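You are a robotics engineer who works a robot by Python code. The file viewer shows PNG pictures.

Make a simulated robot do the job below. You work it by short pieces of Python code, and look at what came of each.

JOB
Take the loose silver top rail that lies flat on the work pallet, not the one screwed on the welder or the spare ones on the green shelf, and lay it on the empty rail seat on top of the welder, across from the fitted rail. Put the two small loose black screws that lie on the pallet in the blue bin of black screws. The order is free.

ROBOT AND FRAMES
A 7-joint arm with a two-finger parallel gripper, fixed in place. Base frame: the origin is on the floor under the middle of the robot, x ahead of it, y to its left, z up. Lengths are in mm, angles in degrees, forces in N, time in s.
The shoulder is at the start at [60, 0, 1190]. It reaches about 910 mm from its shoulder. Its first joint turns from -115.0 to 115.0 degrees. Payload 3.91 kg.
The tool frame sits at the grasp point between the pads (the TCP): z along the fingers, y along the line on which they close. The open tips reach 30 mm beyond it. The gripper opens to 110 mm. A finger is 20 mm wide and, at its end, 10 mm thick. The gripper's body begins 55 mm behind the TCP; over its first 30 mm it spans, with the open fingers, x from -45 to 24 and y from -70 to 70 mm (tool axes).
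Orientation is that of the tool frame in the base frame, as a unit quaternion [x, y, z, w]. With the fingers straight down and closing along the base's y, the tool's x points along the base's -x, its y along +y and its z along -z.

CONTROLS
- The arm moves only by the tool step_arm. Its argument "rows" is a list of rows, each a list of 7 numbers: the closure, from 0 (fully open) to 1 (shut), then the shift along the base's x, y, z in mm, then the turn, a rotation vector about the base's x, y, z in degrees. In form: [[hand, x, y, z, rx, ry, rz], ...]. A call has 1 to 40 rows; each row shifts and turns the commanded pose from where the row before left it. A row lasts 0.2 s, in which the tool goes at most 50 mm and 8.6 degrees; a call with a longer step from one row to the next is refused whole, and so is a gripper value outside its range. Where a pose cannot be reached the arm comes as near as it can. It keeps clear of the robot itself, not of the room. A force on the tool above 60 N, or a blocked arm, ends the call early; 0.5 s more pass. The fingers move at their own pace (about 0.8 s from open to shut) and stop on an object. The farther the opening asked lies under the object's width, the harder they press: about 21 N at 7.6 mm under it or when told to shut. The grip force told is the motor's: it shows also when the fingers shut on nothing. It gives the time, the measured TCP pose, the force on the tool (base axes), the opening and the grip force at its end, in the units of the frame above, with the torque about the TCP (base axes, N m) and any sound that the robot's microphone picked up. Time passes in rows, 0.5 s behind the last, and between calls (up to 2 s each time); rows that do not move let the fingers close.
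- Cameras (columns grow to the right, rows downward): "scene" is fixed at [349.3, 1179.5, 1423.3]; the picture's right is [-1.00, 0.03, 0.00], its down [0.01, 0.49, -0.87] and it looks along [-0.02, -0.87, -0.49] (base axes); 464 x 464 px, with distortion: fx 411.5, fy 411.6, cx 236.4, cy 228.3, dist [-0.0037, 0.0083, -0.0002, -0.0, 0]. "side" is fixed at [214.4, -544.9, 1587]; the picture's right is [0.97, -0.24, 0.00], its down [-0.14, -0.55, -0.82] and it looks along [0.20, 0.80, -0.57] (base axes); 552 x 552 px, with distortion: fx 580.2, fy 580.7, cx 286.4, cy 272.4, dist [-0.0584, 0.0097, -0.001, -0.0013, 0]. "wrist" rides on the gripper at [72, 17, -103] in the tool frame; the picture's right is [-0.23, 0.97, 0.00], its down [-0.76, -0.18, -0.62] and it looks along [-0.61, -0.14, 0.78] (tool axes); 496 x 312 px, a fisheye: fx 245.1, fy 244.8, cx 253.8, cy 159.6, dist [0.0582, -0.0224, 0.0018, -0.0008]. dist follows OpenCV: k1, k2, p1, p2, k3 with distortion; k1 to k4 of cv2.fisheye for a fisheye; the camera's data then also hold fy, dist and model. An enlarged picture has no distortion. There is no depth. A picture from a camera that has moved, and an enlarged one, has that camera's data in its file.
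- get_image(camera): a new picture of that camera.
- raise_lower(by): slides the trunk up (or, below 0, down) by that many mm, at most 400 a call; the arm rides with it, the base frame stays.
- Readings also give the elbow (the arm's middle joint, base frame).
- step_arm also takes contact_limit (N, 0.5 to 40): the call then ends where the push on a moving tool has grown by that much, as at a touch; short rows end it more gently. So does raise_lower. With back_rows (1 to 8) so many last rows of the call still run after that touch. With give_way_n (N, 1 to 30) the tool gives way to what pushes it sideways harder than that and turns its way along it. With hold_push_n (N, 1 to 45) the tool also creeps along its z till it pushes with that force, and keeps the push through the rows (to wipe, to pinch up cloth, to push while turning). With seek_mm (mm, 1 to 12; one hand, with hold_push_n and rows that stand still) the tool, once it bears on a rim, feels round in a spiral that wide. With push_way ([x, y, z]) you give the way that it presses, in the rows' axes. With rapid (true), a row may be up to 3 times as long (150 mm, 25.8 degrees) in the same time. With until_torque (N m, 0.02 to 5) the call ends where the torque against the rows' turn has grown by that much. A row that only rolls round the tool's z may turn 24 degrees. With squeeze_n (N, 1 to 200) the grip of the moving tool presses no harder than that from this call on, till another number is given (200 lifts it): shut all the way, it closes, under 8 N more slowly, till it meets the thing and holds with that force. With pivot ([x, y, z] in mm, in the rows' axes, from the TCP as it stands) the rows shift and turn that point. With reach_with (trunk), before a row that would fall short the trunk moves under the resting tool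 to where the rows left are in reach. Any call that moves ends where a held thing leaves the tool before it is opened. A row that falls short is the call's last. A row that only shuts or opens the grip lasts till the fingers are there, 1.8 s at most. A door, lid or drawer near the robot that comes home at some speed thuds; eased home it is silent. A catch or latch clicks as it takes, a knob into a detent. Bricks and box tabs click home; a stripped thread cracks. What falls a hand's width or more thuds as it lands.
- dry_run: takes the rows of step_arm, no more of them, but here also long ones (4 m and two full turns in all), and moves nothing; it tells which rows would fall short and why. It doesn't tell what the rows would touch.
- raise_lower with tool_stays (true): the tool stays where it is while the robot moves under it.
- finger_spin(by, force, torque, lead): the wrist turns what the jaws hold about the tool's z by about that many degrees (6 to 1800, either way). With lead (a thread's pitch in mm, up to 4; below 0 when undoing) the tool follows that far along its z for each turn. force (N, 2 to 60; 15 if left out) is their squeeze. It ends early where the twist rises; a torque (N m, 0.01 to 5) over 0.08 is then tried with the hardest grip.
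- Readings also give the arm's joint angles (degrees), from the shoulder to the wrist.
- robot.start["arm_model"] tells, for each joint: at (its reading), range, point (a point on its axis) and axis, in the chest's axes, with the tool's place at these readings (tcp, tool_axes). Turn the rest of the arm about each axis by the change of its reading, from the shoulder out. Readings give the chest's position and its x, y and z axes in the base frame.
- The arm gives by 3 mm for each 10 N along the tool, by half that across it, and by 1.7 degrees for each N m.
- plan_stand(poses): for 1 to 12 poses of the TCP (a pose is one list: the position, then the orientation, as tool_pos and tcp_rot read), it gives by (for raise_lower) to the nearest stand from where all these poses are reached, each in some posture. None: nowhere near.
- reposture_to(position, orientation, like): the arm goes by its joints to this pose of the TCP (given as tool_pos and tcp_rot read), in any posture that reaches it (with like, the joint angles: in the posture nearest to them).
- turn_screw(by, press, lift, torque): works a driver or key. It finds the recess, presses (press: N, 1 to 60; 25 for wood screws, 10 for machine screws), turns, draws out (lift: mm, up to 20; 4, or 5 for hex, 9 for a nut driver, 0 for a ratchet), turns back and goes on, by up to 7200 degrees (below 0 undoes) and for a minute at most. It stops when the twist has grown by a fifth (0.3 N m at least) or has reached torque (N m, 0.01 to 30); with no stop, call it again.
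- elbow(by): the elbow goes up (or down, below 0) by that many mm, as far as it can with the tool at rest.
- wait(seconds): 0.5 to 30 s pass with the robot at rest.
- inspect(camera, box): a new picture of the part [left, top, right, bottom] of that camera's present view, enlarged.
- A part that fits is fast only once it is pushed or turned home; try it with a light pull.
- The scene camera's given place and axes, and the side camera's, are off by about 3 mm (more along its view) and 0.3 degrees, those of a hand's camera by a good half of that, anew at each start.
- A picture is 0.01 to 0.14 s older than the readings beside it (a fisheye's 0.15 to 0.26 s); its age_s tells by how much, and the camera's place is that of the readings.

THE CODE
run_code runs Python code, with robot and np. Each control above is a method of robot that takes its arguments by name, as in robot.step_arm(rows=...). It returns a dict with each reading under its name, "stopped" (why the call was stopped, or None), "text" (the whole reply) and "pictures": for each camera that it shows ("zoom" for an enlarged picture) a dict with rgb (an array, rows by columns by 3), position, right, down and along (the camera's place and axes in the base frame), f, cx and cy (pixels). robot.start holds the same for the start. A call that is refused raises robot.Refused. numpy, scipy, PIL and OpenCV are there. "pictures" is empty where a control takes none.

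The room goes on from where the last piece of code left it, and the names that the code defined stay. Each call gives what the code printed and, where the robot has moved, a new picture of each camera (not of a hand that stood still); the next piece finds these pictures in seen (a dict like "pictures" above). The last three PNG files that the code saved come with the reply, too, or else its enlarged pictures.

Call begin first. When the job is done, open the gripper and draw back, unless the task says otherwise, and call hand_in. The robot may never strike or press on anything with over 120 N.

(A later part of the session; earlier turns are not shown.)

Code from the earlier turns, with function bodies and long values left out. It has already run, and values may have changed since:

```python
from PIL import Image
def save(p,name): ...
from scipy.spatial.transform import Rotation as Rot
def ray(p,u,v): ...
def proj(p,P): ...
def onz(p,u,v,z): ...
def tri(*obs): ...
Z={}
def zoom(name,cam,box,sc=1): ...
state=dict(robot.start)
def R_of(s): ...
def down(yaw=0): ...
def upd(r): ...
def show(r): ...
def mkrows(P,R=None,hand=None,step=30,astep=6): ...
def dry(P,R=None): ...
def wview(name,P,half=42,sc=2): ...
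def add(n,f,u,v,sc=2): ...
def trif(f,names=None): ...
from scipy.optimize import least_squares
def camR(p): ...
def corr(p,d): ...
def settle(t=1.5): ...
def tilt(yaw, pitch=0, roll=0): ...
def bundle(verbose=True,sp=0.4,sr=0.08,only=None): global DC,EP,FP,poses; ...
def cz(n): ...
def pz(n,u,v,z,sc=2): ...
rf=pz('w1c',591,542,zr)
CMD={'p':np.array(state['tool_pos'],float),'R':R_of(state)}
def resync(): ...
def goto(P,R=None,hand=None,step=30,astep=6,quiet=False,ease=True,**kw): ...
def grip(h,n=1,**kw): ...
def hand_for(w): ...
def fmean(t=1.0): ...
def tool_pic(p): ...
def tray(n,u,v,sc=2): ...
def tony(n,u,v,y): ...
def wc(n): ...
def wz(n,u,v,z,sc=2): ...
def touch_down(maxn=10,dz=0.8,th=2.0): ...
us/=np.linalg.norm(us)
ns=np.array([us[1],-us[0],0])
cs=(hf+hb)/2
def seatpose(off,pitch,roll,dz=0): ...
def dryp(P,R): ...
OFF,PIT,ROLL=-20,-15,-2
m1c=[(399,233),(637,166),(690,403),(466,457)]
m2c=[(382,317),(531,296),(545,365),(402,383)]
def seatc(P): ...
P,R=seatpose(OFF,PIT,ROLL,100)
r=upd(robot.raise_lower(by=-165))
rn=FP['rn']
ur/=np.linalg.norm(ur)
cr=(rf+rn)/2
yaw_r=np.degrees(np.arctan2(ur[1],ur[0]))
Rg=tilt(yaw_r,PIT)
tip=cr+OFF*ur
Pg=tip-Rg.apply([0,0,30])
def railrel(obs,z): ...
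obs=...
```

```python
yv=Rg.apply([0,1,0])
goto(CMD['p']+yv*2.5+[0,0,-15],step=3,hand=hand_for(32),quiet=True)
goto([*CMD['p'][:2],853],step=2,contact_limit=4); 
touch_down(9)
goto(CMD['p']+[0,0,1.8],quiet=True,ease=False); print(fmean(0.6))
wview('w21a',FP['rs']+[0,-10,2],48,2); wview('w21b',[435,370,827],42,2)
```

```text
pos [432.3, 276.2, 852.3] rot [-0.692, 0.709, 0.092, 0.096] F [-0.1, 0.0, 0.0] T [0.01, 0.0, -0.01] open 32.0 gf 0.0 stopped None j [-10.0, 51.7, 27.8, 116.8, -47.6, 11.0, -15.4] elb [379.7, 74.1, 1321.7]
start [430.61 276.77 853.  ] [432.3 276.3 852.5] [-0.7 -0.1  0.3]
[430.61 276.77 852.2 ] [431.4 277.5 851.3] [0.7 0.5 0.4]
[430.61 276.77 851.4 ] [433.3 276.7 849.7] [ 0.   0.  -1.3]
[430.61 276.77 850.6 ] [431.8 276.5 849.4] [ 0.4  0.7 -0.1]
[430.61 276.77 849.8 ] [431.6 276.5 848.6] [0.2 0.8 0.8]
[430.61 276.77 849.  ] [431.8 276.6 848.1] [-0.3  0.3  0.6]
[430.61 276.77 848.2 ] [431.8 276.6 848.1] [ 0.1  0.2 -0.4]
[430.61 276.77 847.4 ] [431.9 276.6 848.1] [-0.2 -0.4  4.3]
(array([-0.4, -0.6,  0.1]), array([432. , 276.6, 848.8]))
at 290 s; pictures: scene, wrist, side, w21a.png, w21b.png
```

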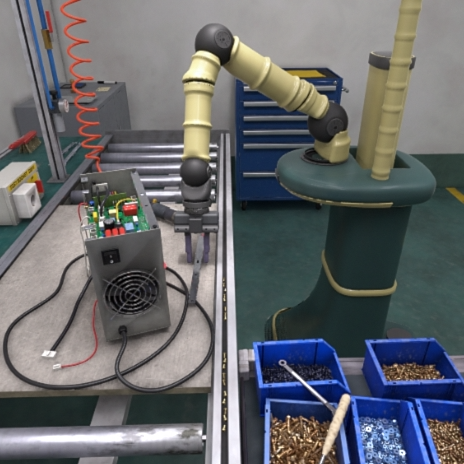

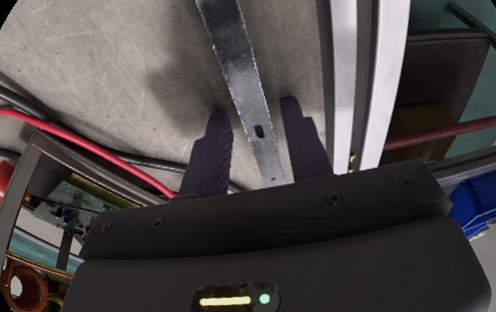

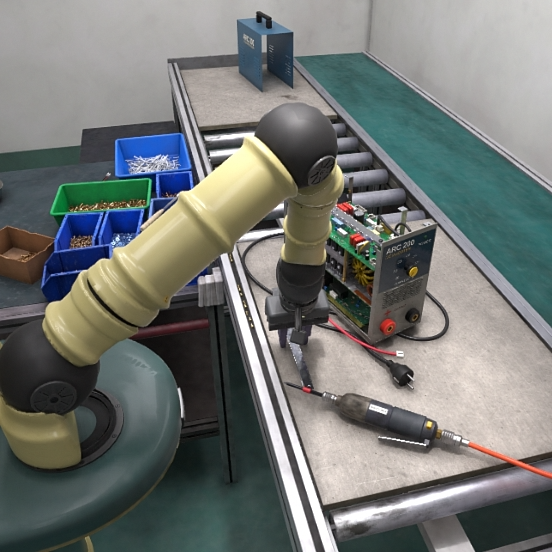

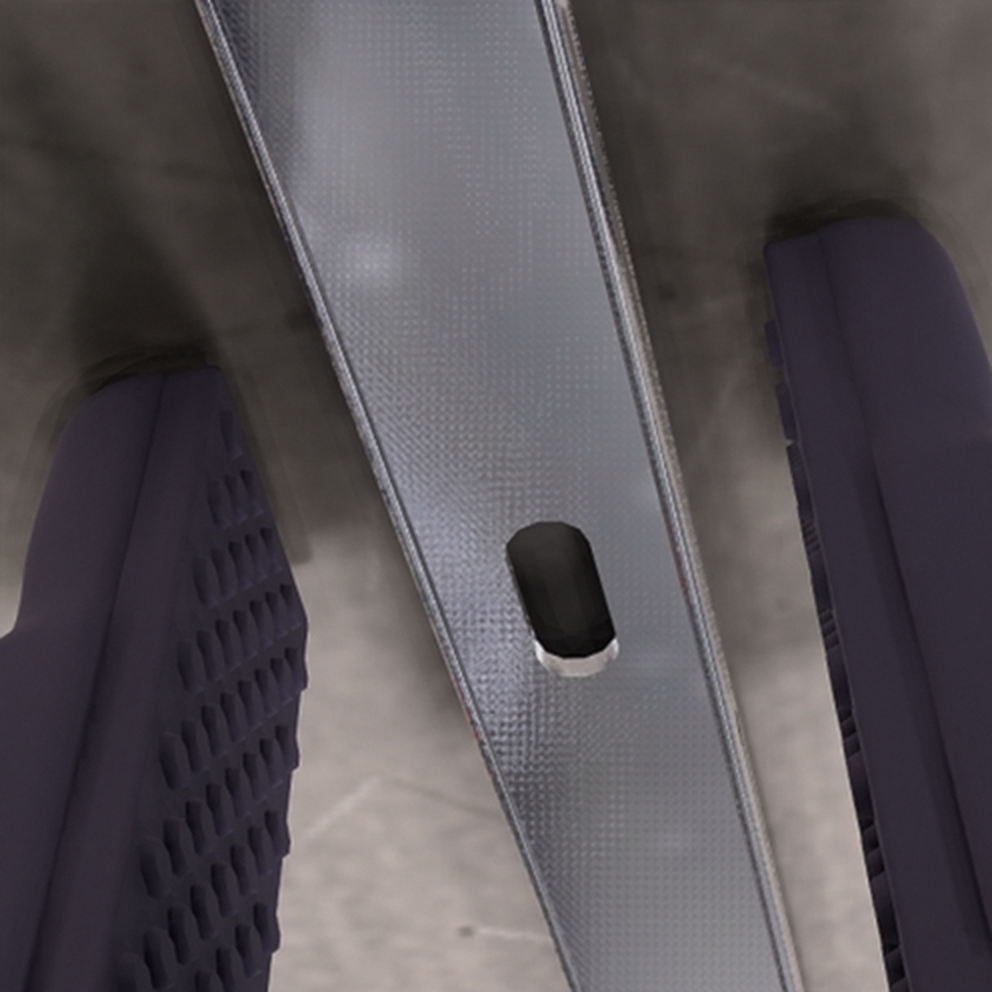

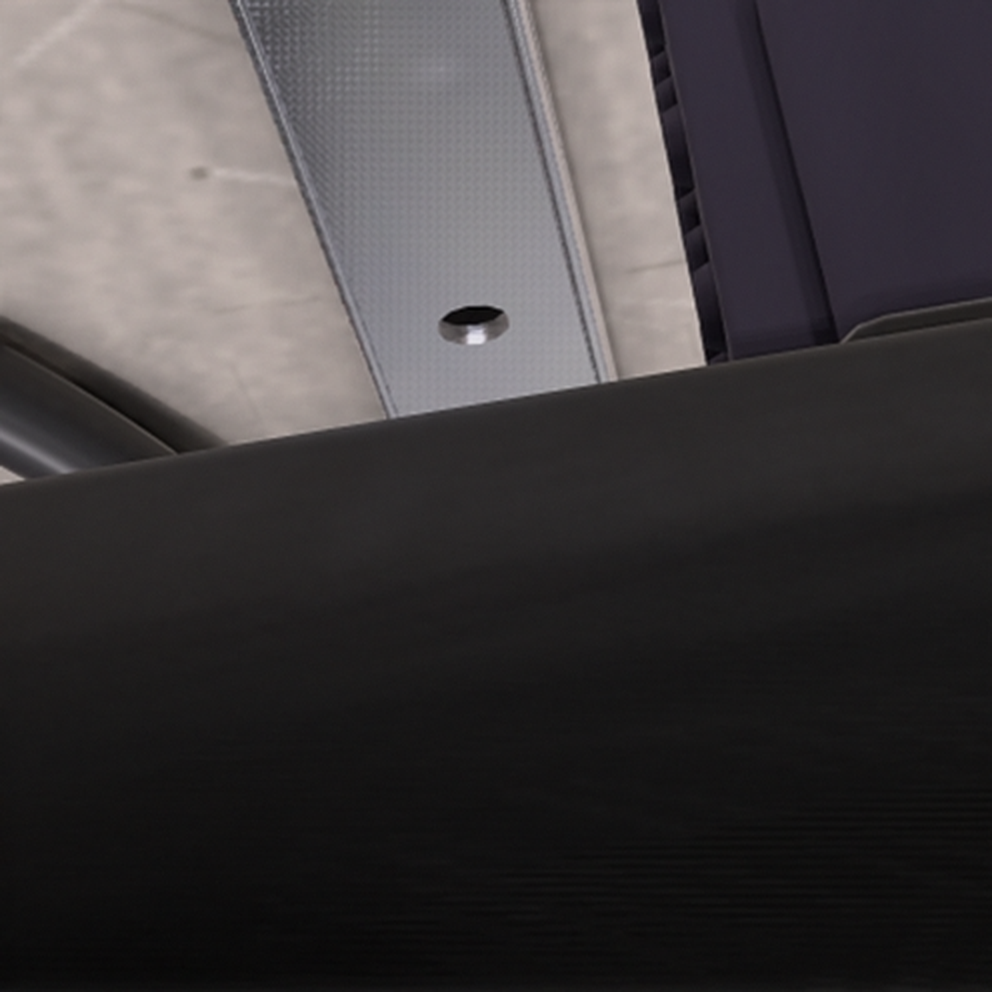

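```python
obs=dict(slot=('w21a',563,599),hole=('w21b',474,325))
for z in (824,825,826): print(z,railrel(obs,z))
grip(hand_for(25),squeeze_n=200); grip(hand_for(20)); grip(1.0,n=3); settle(0.5)
G0=dict(p=np.array(state['tool_pos']),cmd=CMD['p'].copy())
zoom('g0','wrist',[205,80,315,190],2)
goto(CMD['p']+[0,0,8],step=1.5); goto(CMD['p']+[0,0,22],step=3); settle(1)
zoom('g1','wrist',[205,80,315,190],2)
zoom('g1s','side',[255,265,385,395],2)
```

```text
824 {'slot': array([16.51,  0.13]), 'hole': array([75.  , -0.03])}
825 {'slot': array([15.44,  0.28]), 'hole': array([73.38,  0.12])}
826 {'slot': array([14.37,  0.43]), 'hole': array([71.76,  0.27])}
pos [432.6, 276.7, 849.9] rot [-0.692, 0.71, 0.092, 0.095] F [0.2, -0.3, -0.4] T [-0.02, 0.01, 0.02] open 25.1 gf 0.1 stopped None j [-10.3, 52.0, 27.3, 116.6, -47.7, 10.6, -15.4] elb [376.6, 77.1, 1319.2]
pos [432.8, 276.8, 849.6] rot [-0.692, 0.71, 0.092, 0.095] F [0.0, 0.3, -0.5] T [-0.04, -0.02, -0.03] open 19.9 gf 0.1 stopped None j [-10.3, 52.1, 27.3, 116.6, -47.7, 10.7, -15.4] elb [379.2, 78.1, 1319.9]
pos [432.8, 276.9, 849.5] rot [-0.693, 0.709, 0.091, 0.095] F [-0.5, -1.1, 0.0] T [0.02, 0.0, 0.04] open 16.9 gf 20.9 stopped None j [-10.3, 52.1, 27.4, 116.5, -47.7, 10.7, -15.4] elb [379.2, 78.1, 1319.9]
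pos [432.8, 276.9, 849.5] rot [-0.693, 0.709, 0.091, 0.095] F [-0.4, 0.1, 0.7] T [-0.03, 0.01, 0.01] open 16.9 gf 20.8 stopped None j [-10.3, 52.1, 27.3, 116.5, -47.7, 10.7, -15.4] elb [379.2, 78.1, 1319.9]
pos [430.4, 277.5, 856.5] rot [-0.693, 0.709, 0.092, 0.093] F [-0.5, 0.5, -1.3] T [-0.03, 0.01, 0.01] open 16.9 gf 20.9 stopped None j [-9.8, 51.2, 28.4, 117.0, -47.2, 11.6, -15.5] elb [377.3, 72.6, 1326.3]
pos [432.4, 276.7, 878.6] rot [-0.693, 0.709, 0.092, 0.093] F [-0.3, -0.1, -0.4] T [-0.06, -0.01, 0.02] open 16.9 gf 21.3 stopped None j [-7.0, 49.2, 32.2, 117.2, -45.6, 14.9, -17.1] elb [369.3, 56.5, 1336.2]
pos [432.5, 276.7, 878.8] rot [-0.693, 0.709, 0.093, 0.094] F [1.0, -0.2, -0.9] T [-0.02, 0.01, -0.03] open 16.9 gf 21.0 stopped None j [-6.9, 49.2, 32.2, 117.2, -45.6, 14.9, -17.1] elb [369.3, 56.5, 1336.2]
at 303 s; pictures: scene, wrist, side, g0.png, g1.png, g1s.png
```

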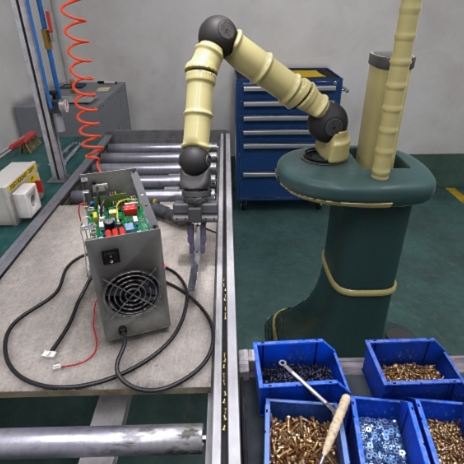

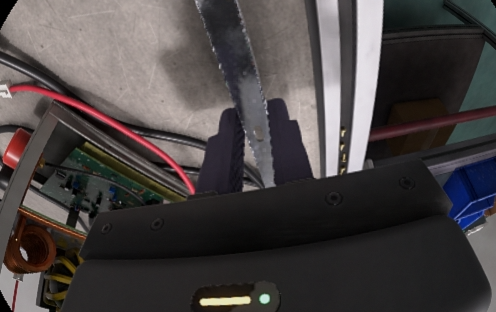

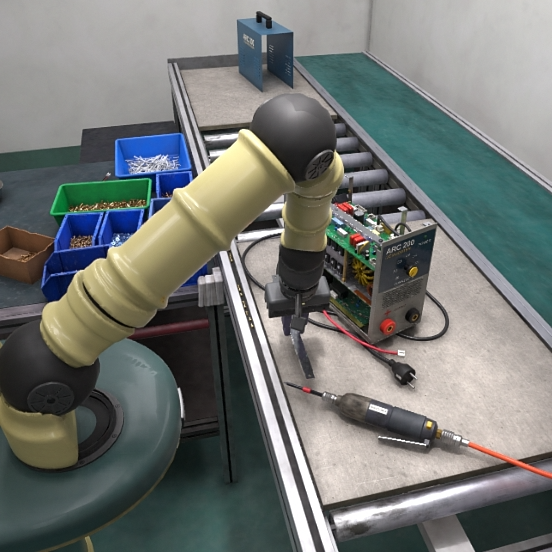

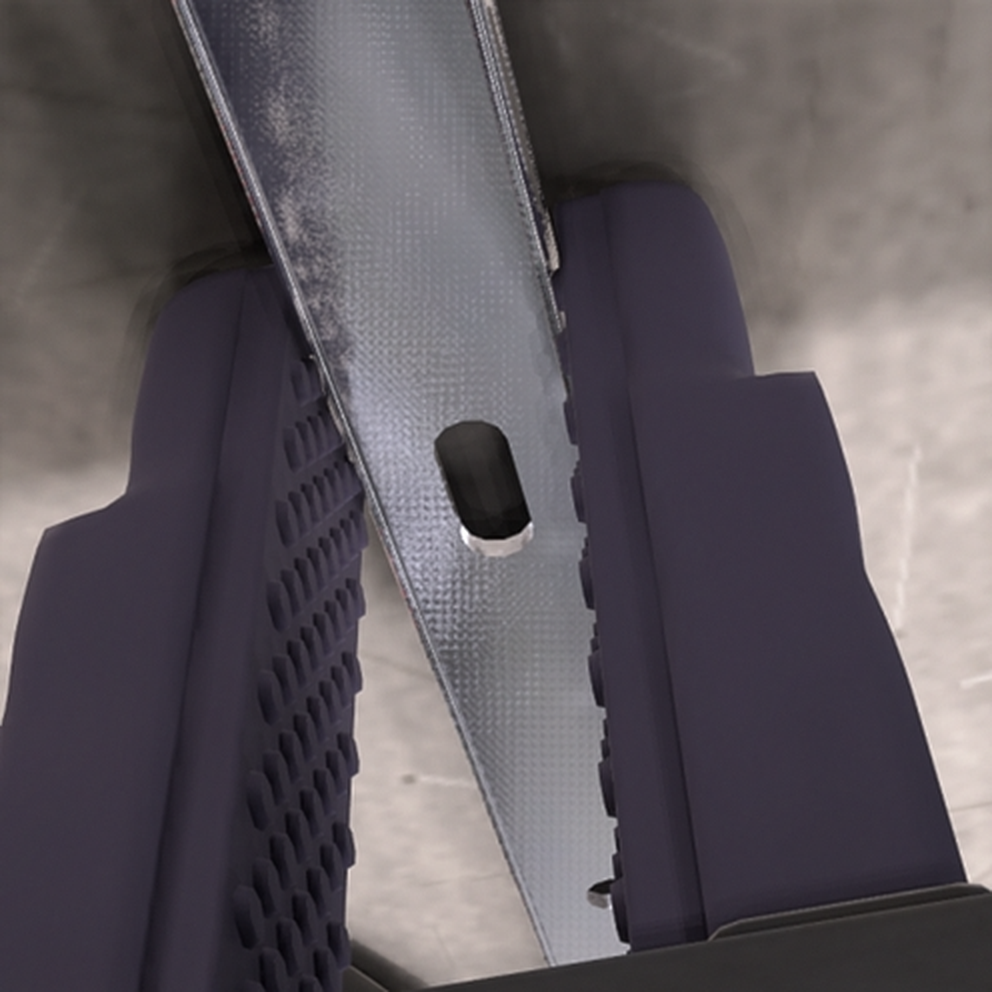

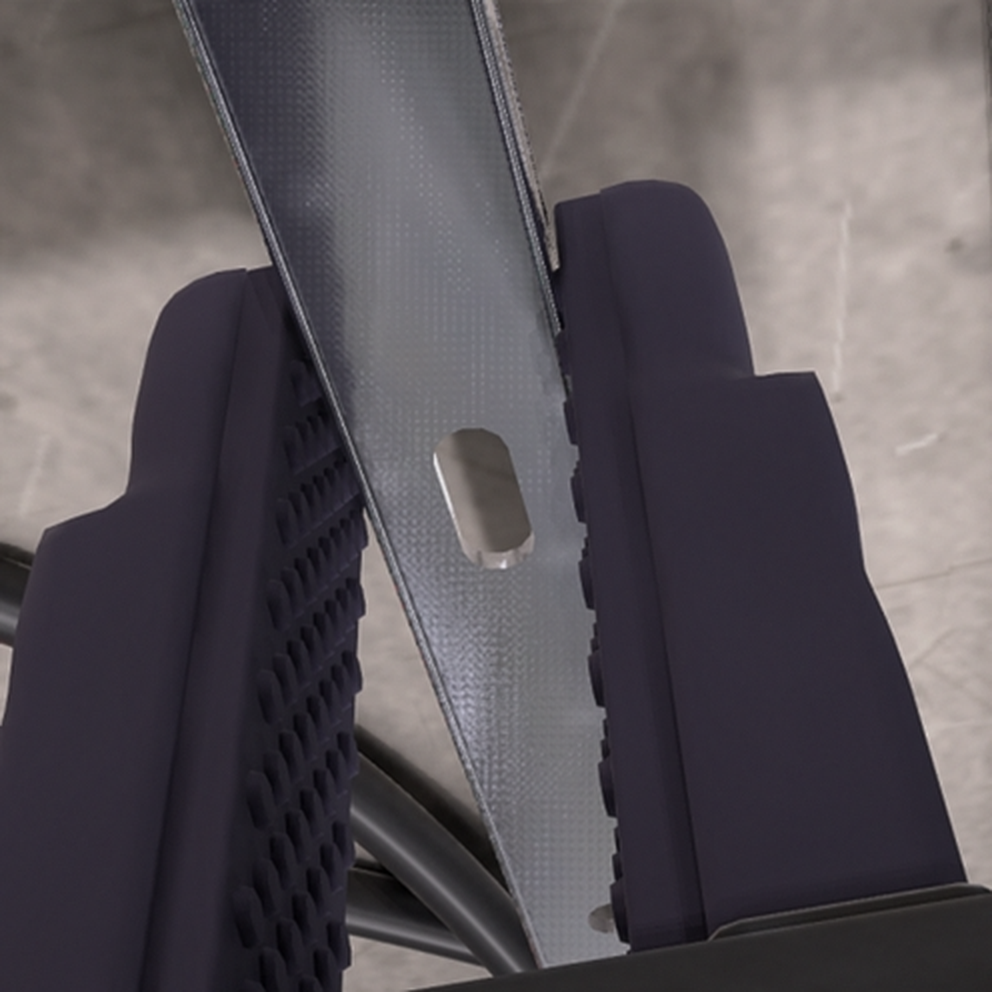

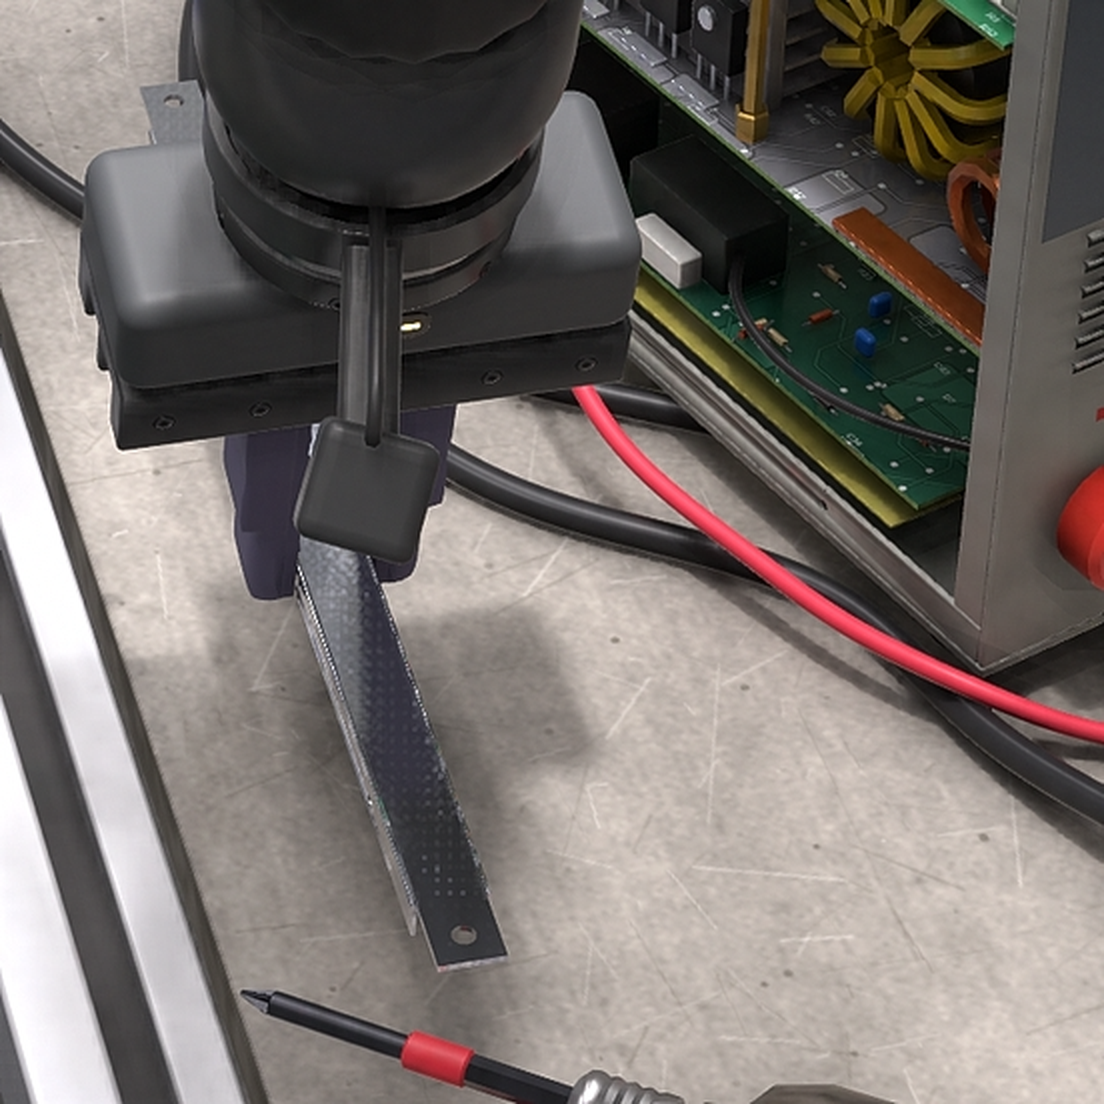

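```python
a=robot.start['pictures']['side']['rgb'].astype(int); b=seen['side']['rgb'].astype(int)
a2=robot.start['pictures']['scene']['rgb'].astype(int); b2=seen['scene']['rgb'].astype(int)
ov=lambda a,b: np.stack([a.mean(2),b.mean(2),b.mean(2)],2).astype(np.uint8)
Image.fromarray(ov(a,b)[200:520,232:552]).resize((960,960),Image.LANCZOS).save('ov1.png')
Image.fromarray(ov(a2,b2)[150:410,0:260]).resize((1040,1040),Image.LANCZOS).save('ov2.png')
zoom('g1c','scene',[150,200,250,310],2)
```

```text
at 305 s; pictures: ov1.png, ov2.png, g1c.png
```

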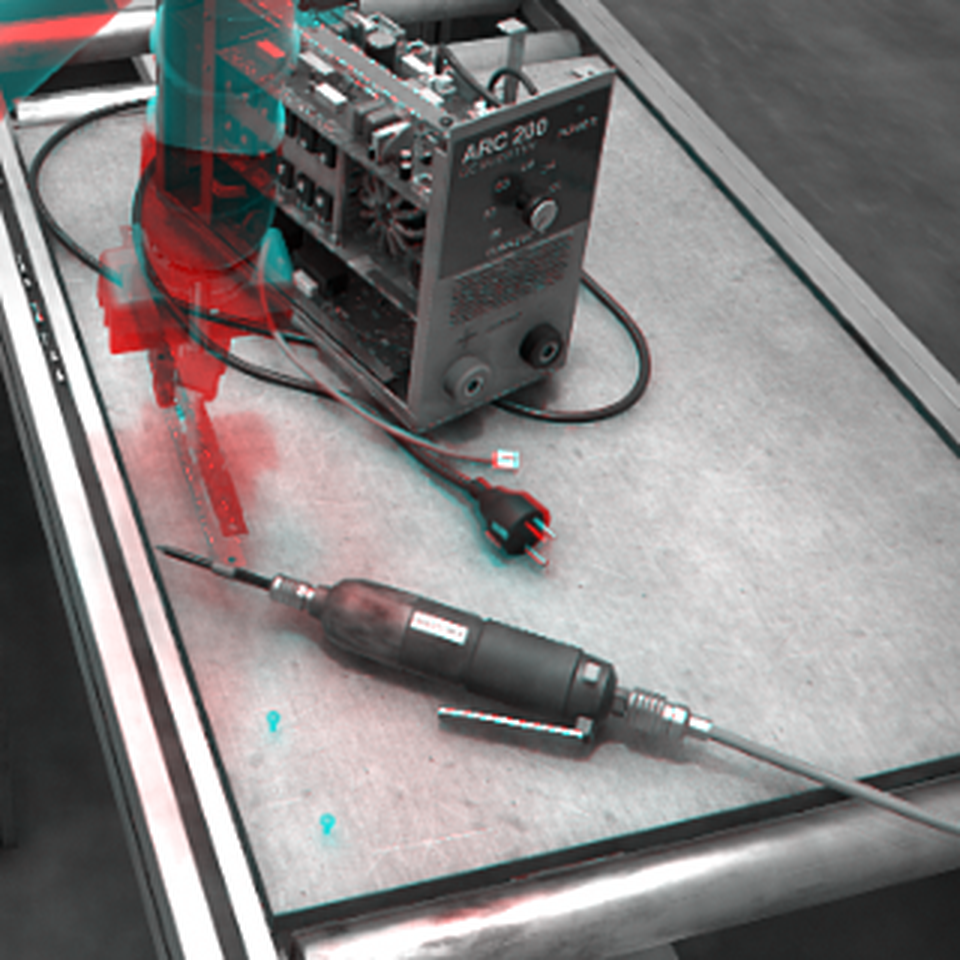

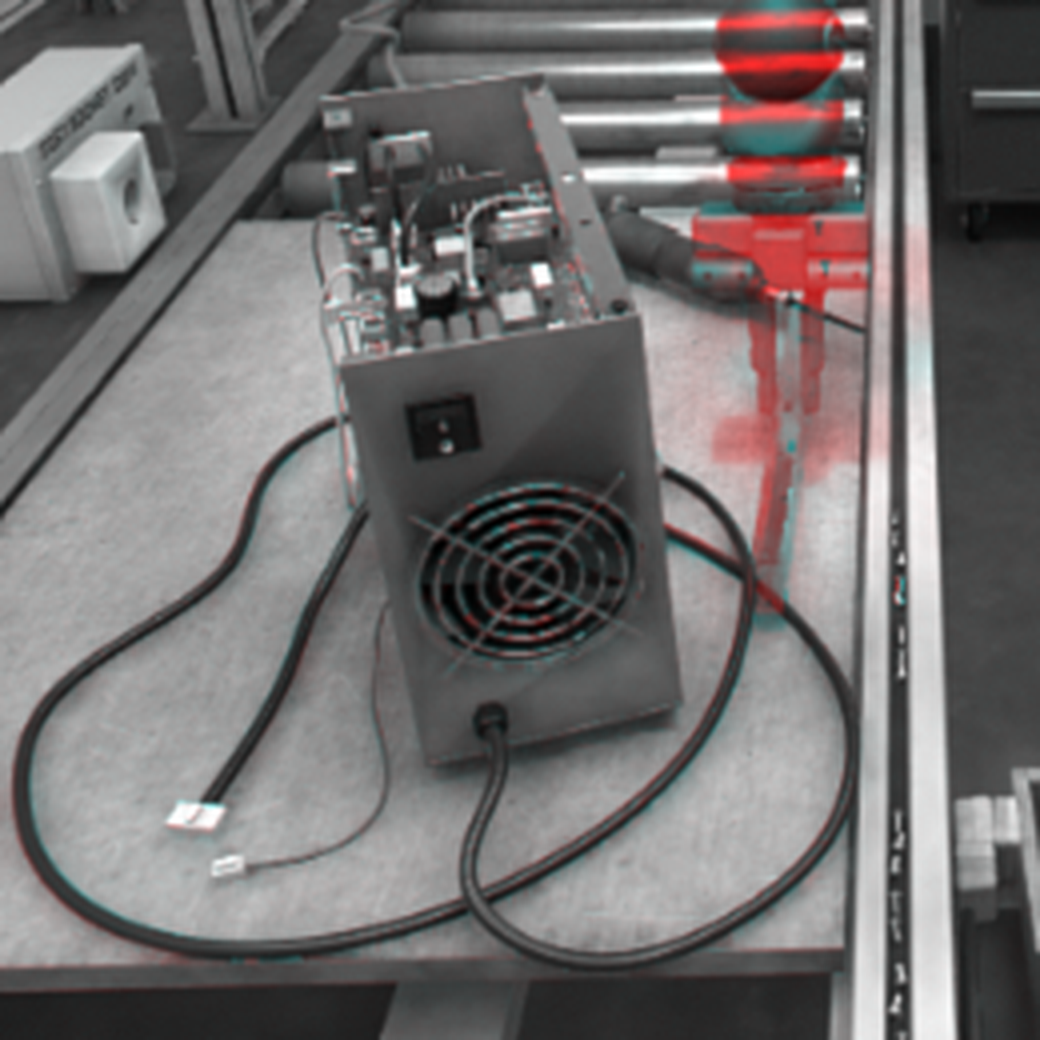

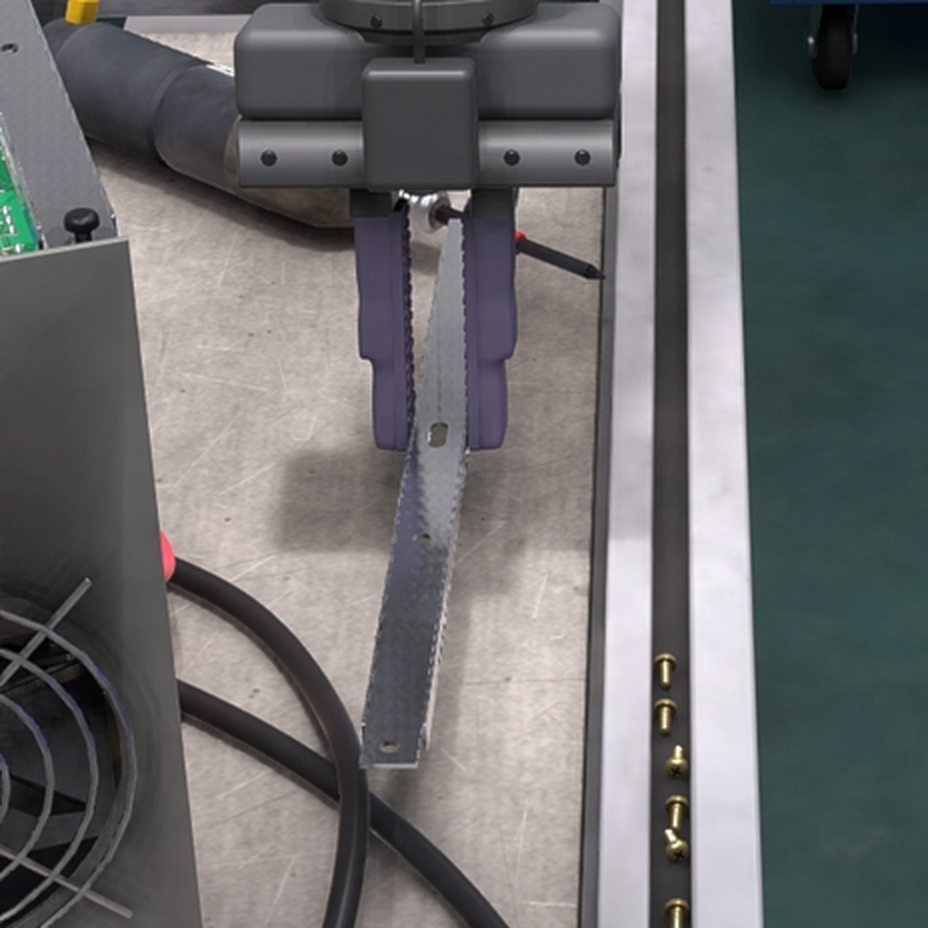

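```python
FO=[]
def fadd(cam,n,f,u,v,sc=1): FO.append((cam,n,f,(u+.5)/sc-.5,(v+.5)/sc-.5))
for f,q in dict(rf=(128,83),rm=(171,207),rs=(199,285),rn=(272,493),tip=(163,476)).items(): fadd(0,'s1',f,*q)
fadd(0,'s2','sA',159,198); fadd(0,'s2','sB',283,435)
for f,q in dict(hf=(806,633),m1=(323,347),pf=(960,599)).items(): fadd(0,'refs1',f,*q,2)
for f,q in dict(hb=(356,302),m2=(626,472),tb1=(352,347),tb4=(450,318)).items(): fadd(0,'refs2',f,*q,2)
for f,q in dict(rf=(185,393),rm=(198,295),rs=(205,247),rn=(218,149),tip=(274,140),sA=(237,77),sB=(231,41)).items(): fadd(1,'c1',f,*q)
for f,q in dict(hf=(374,163),m1=(388,305),m2=(425,717),pf=(326,112)).items(): fadd(1,'refc',f,*q,2)
fadd(0,'s3','fh',259,226); fadd(1,'c2','fh',374,206); fadd(0,'s4','pl',163,320); fadd(1,'c2','pl',324,16); fadd(0,'s3','bl',52,84); fadd(1,'c2','bl',443,321)
MAP=dict(FP); MAP['rf']=rf
ff=sorted({o[2] for o in FO})
X0=np.array([MAP[f] if f in MAP else tri(*[(Z[n],u,v) for c,n,g,u,v in FO if g==f])[0] for f in ff])
def res(x):
    D=x[:12].reshape(2,6); X=x[12:].reshape(-1,3); out=[]
    for c,n,f,u,v in FO:
        o,dd=ray(corr(Z[n],D[c]),u,v); w=X[ff.index(f)]-o; out+=list((w-dd*(w@dd))/0.25)
    for i,f in enumerate(ff):
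        if f in MAP: out+=list((X[i]-MAP[f])/np.array([0.7,0.7,1.5]))
    out+=list((D[:,:3]/4).ravel())+list((D[:,3:]/0.35).ravel())
    g=lambda f:X[ff.index(f)]
    out+=[(g('hf')[2]-g('hb')[2])/0.3,(g('m1')[2]-g('m2')[2])/0.3,(np.linalg.norm(g('hf')-g('hb'))-294)/0.3]
    return np.array(out)
s=least_squares(res,np.r_[np.zeros(12),X0.ravel()]); DF=s.x[:12].reshape(2,6); XF=dict(zip(ff,s.x[12:].reshape(-1,3)))
print(DF,s.cost)
for f in ff: print(f,XF[f],XF[f]-MAP[f] if f in MAP else '')
def fc(n):
    c=0 if abs(Z[n]['position'][1]+545)<5 else 1
    return corr(Z[n],DF[c])
def ftri(*obs,sc=2): return tri(*[(fc(n),(u+.5)/sc-.5,(v+.5)/sc-.5) for n,u,v in obs])
def fz(n,u,v,z,sc=2): return onz(fc(n),(u+.5)/sc-.5,(v+.5)/sc-.5,z)
far=ftri(('g1s',173,101),('g1c',389,746)); print('far hole',far)
o,d=ray(fc('g1s'),464/2,935/2); ts=np.linspace(900,1200,3001); Pn=o+ts[:,None]*d; e=np.abs(np.linalg.norm(Pn-far[0],axis=1)-294); near=Pn[e.argmin()]; print('near hole',near, 'pitch',np.degrees(np.arcsin((far[0]-near)[2]/294)))
```

```text
[[-1.68  2.54  2.41 -0.09  0.13 -0.1 ]
 [-3.21  1.77 -2.95  0.14 -0.19  0.08]] 22.68509828551794
bl [ 475.16  535.85 1059.65] 
fh [ 517.84  430.11 1053.7 ] 
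hb [ 594.63  560.38 1052.54] [ 0.27  0.45 -0.67]
hf [ 686.63  281.24 1052.46] [-0.25  0.09  1.2 ]
m1 [ 664.06  349.61 1051.63] [-0.53 -0.67  1.67]
m2 [ 611.2   510.41 1051.69] [ 0.46  0.16 -0.51]
pf [ 697.65  272.17 1059.91] [-0.15  0.24  1.08]
pl [ 574.13  233.28 1059.59] 
rf [435.86 452.29 824.77] [-1.17  0.85  0.39]
rm [433.92 350.32 824.04] [-0.12  0.05 -0.96]
rn [430.3  157.13 823.48] [-0.14 -0.37  0.34]
rs [432.87 292.48 823.49] [-0.15 -0.03 -0.89]
sA [420.24  38.02 824.08] [0.21 0.25 0.35]
sB [428.3  -31.85 823.57] [ 0.42  0.67 -0.09]
tb1 [ 590.56  549.16 1052.3 ] [ 0.32 -0.2  -0.82]
tb4 [ 604.19  553.82 1052.46] [ 0.34 -0.21 -0.79]
tip [385.69 166.17 835.8 ] [ 0.41 -1.42  0.19]
far hole (array([436.55, 451.71, 859.43]), [0.03, 0.03])
near hole [430.99 157.92 849.74] pitch 1.8895183134266076
at 305 s; pictures: none, as the robot has not moved
```

```python
goto(CMD['p']+[0,0,100],step=8)
r=upd(robot.raise_lower(by=172)); show(r); CMD['p'][2]+=172; settle(1.5)
zoom('g2','wrist',[205,80,315,190],2)
print(CMD['p'])
```

```text
pos [433.0, 275.8, 977.8] rot [-0.693, 0.709, 0.093, 0.094] F [-0.1, 0.2, -1.1] T [-0.05, -0.03, -0.01] open 16.9 gf 20.7 stopped None j [3.6, 40.5, 47.6, 116.3, -35.6, 28.9, -24.1] elb [333.5, 8.0, 1386.5]
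pos [432.6, 276.0, 1149.7] rot [-0.693, 0.709, 0.092, 0.093] F [0.4, 0.4, -0.9] T [-0.04, 0.0, 0.02] open 16.9 gf 21.0 stopped None j [4.3, 41.1, 48.6, 116.3, -37.1, 29.3, -22.9] elb [333.0, 8.8, 1556.1]
pos [432.7, 276.0, 1150.2] rot [-0.693, 0.709, 0.092, 0.093] F [-0.4, -0.5, -1.3] T [-0.03, 0.0, -0.02] open 16.9 gf 20.6 stopped None j [4.4, 41.0, 48.6, 116.3, -37.1, 29.4, -22.9] elb [333.0, 8.8, 1556.1]
[ 430.61  276.77 1151.2 ]
at 316 s; pictures: scene, wrist, side, g2.png
```

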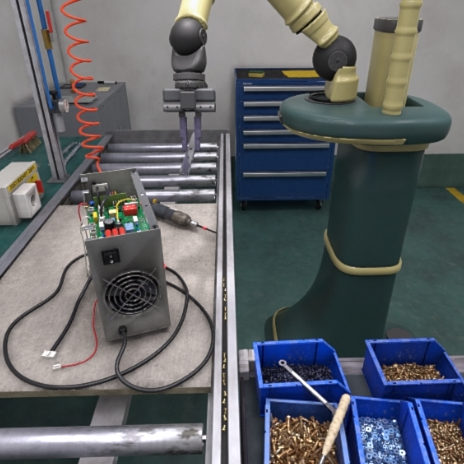

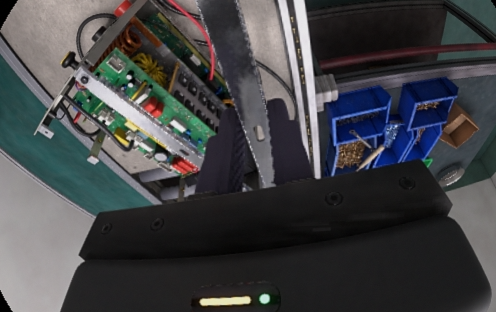

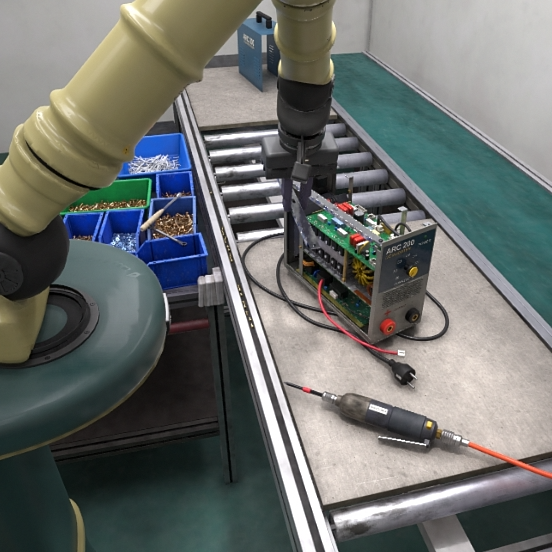

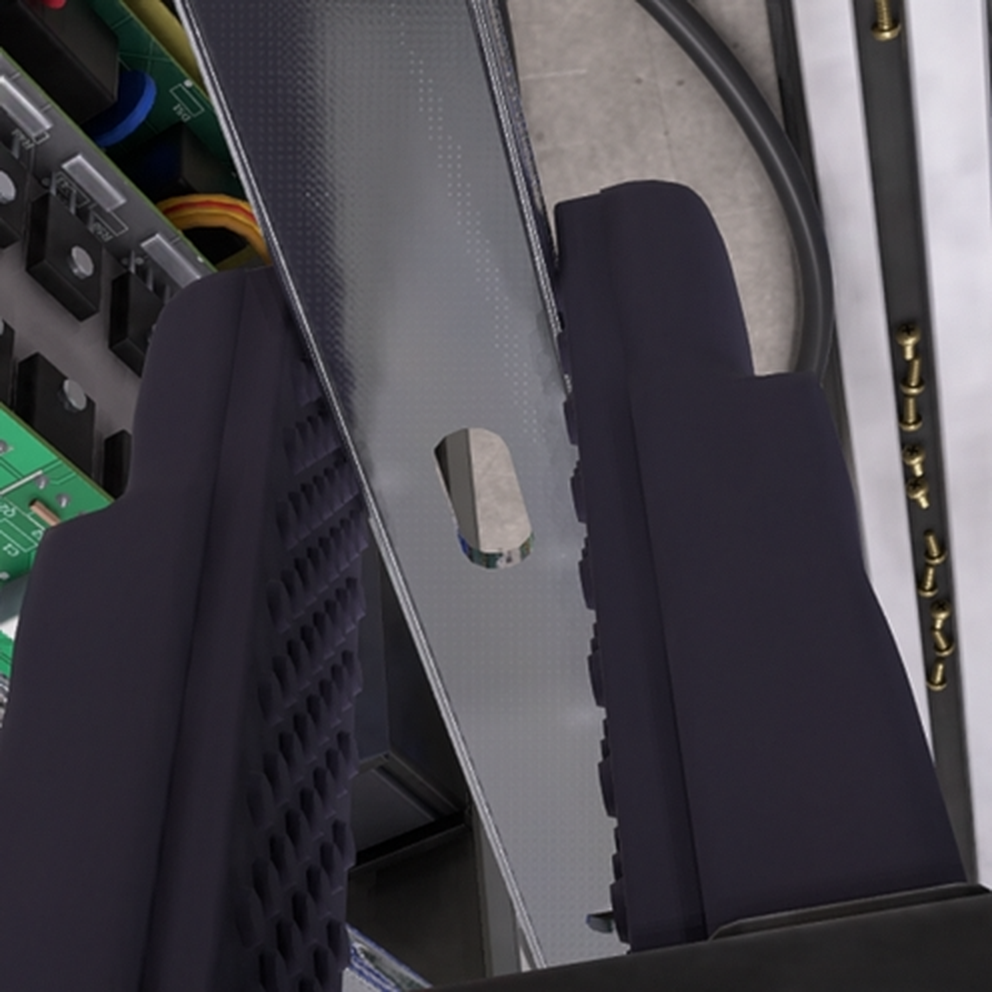

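```python
PIT2,ROLL2=-13.0,-1.5
P,R=seatpose(OFF,PIT2,ROLL2,75); print(P, np.hypot(*((P-R.apply([0,0,205]))[:2]-[60,0])))
goto(P,R,step=10,astep=2); 
P,R=seatpose(OFF,PIT2,ROLL2,35); goto(P,R,step=4); settle(2)
def seatviews(t):
    zoom(t+'c','scene',[55,150,135,230],2); zoom(t+'f','side',[385,180,445,240],2); zoom(t+'b','side',[315,140,375,200],2)
seatviews('h1')
```

```text
[ 648.32  394.91 1152.22] 692.5439185468205
pos [651.5, 394.0, 1151.4] rot [0.807, -0.58, -0.085, -0.078] F [0.2, 0.9, -2.1] T [-0.01, -0.03, -0.04] open 16.9 gf 21.1 stopped None j [-20.3, 75.8, 50.5, 28.4, -37.0, 78.9, -68.3] elb [408.4, 162.4, 1351.7]
pos [652.5, 391.8, 1110.5] rot [0.807, -0.58, -0.085, -0.077] F [0.0, -0.1, -0.9] T [-0.04, -0.02, 0.01] open 16.9 gf 21.2 stopped None j [-19.6, 78.3, 49.5, 30.7, -37.2, 74.7, -68.3] elb [411.9, 156.6, 1330.5]
pos [652.4, 391.6, 1110.6] rot [0.807, -0.58, -0.085, -0.077] F [0.1, 0.0, -0.4] T [0.01, -0.02, -0.02] open 16.9 gf 21.3 stopped None j [-19.6, 78.3, 49.5, 30.7, -37.2, 74.7, -68.3] elb [415.3, 156.5, 1333.4]
at 331 s; pictures: scene, wrist, side, h1c.png, h1f.png, h1b.png
```

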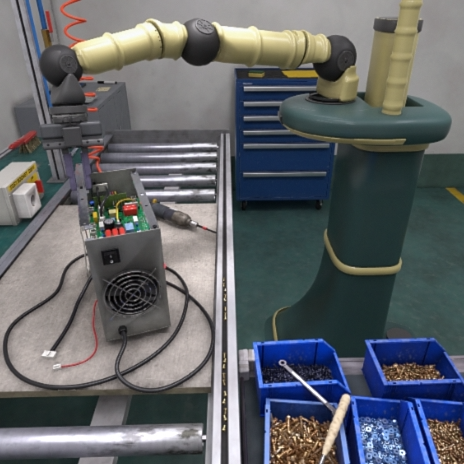

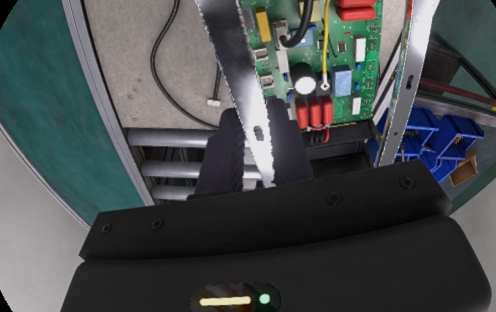

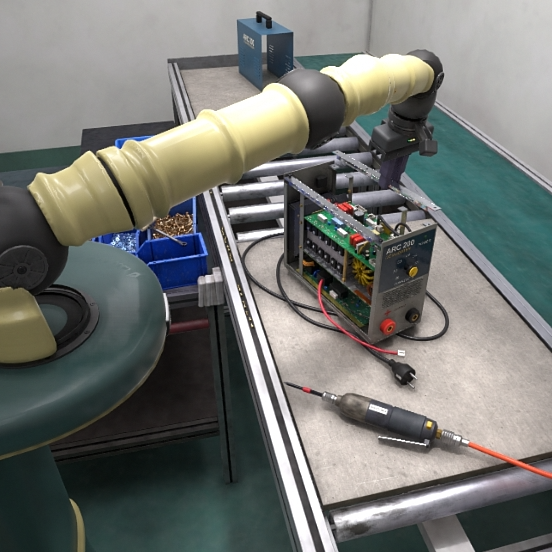

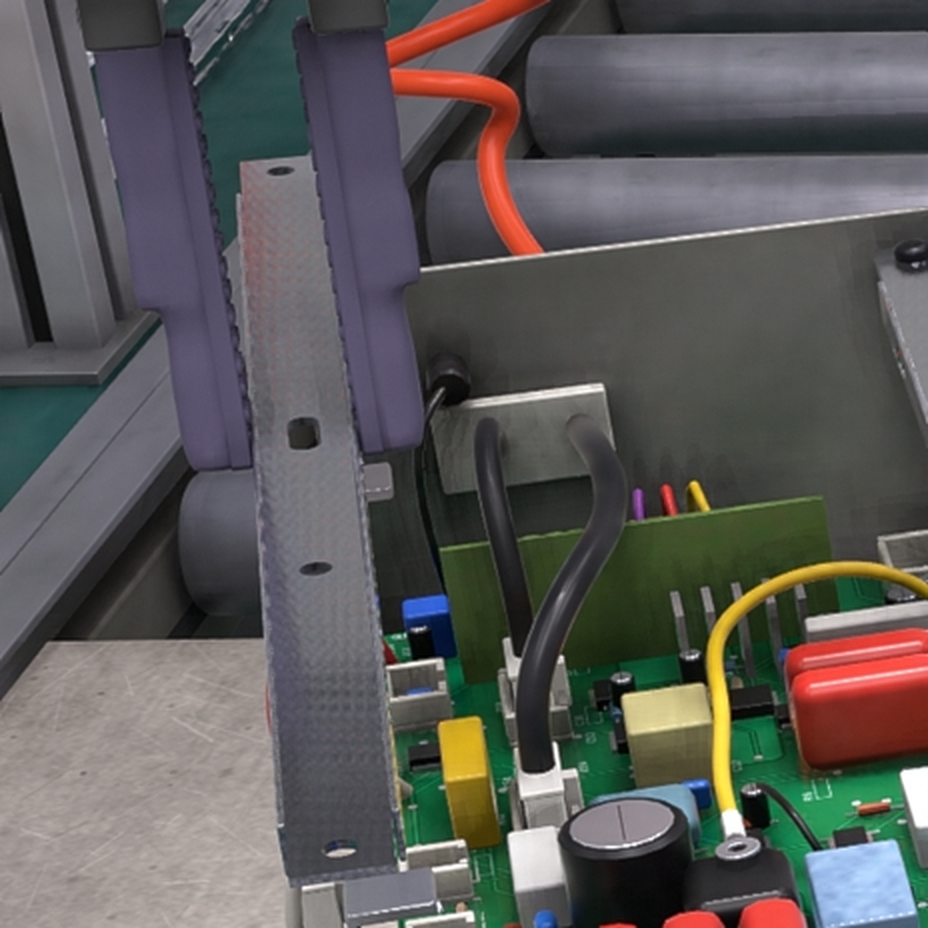

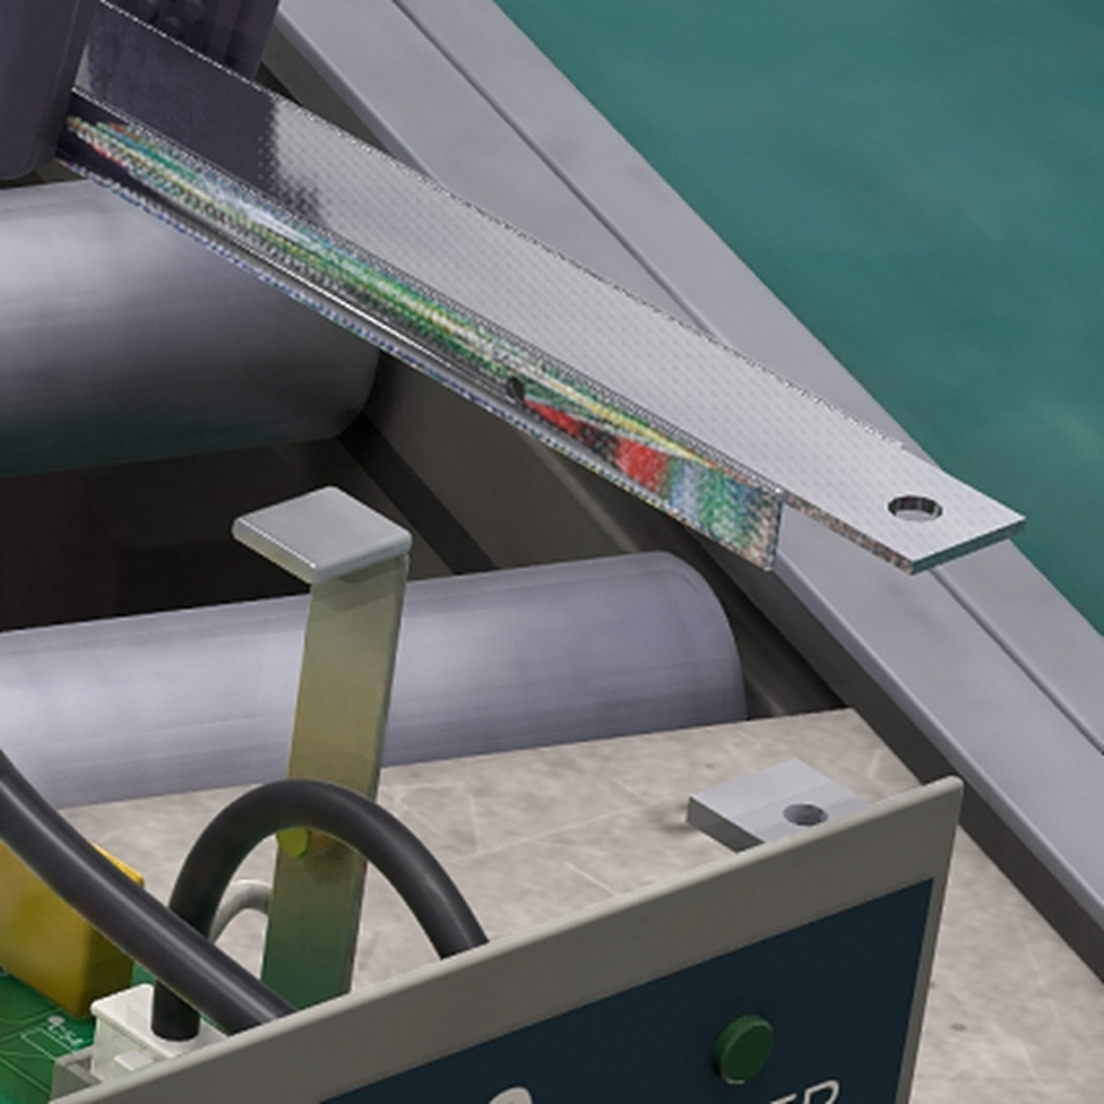

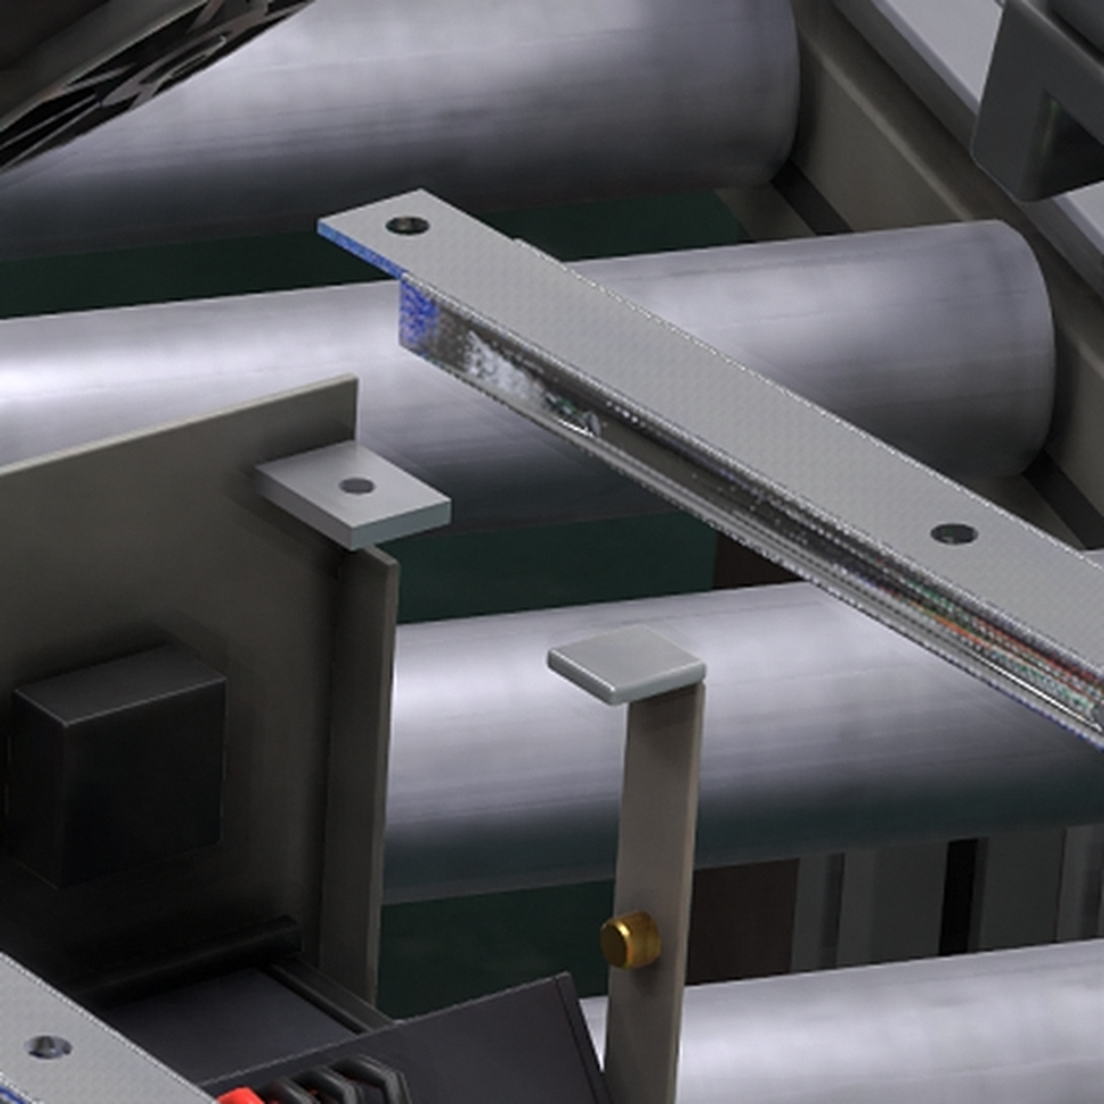

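```python
HF,HB=XF['hf'],XF['hb']; CS=(HF+HB)/2; US=HB-HF; US[2]=0; US/=np.linalg.norm(US); NS=np.array([US[1],-US[0],0])
def sc_(P): d=np.array(P)-CS; return np.array([d@US,d@NS,d[2]])
print('seat',sc_(HF),sc_(HB),sc_(XF['m1']),sc_(XF['m2']))
def meas(t,cf,cb,sf,sb):
    F,e1=ftri((t+'c',*cf),(t+'f',*sf)); B,e2=ftri((t+'c',*cb),(t+'b',*sb))
    f,b=sc_(F),sc_(B); print('front',f,e1,'back',b,e2,'len',np.linalg.norm(F-B))
    c=(f+b)/2; yaw=np.degrees(np.arctan2(-(b[1]-f[1]),b[0]-f[0])); pit=np.degrees(np.arctan2(b[2]-f[2],b[0]-f[0]))
    print('centre',c,'yaw',round(yaw,2),'pitch(back up)',round(pit,2)); return c,yaw,pit
M=meas('h1',(280,171),(340,849),(915,508),(407,225))
print('mid hole',sc_(ftri(('h1c',316,568),('h1b',954,533))[0]))
print('check refs',sc_(fz('h1f',805,814,HF[2])),sc_(fz('h1b',357,485,HB[2])))
```

```text
seat [-146.96    0.     -0.04] [146.96   0.     0.04] [-74.96  -0.04  -0.87] [94.3   0.09 -0.81]
front [-149.85    4.92   34.78] [0.19, 0.19] back [144.39   3.38  33.15] [0.11, 0.11] len 294.2551053602782
centre [-2.73  4.15 33.96] yaw 0.3 pitch(back up) -0.32
mid hole [43.01  3.78 33.83]
check refs [-146.7    -0.12   -0.04] [147.08   0.28   0.04]
at 331 s; pictures: none, as the robot has not moved
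```

```python
def correct(M,ztarget,gain=1.0,step=2):
    c,yaw,pit=M
    dR=Rot.from_rotvec(np.array([0,0,-yaw])*gain+NS*(-pit)*gain,degrees=True)
    C=CS+US*c[0]+NS*c[1]+np.array([0,0,c[2]]); Cn=C-gain*(US*c[0]+NS*c[1])
    P=Cn+dR.apply(CMD['p']-C)
    goto(P,dR*CMD['R'],step=step,quiet=True)
    if abs(ztarget-c[2])>0.01: goto(P+[0,0,ztarget-c[2]],step=step,quiet=True)
    settle(2)
correct(M,16)
def seatviews(t):
    zoom(t+'c','scene',[55,160,135,240],2); zoom(t+'f','side',[385,180,445,240],2); zoom(t+'b','side',[315,140,375,200],2)
seatviews('h2')
```

```text
pos [645.6, 394.1, 1093.5] rot [0.804, -0.584, -0.084, -0.077] F [0.6, 0.1, -1.5] T [-0.01, 0.01, 0.0] open 16.9 gf 20.8 stopped None j [-18.4, 78.1, 48.7, 36.0, -37.3, 70.6, -66.0] elb [417.1, 150.2, 1333.3]
at 338 s; pictures: scene, wrist, side, h2c.png, h2f.png, h2b.png
```

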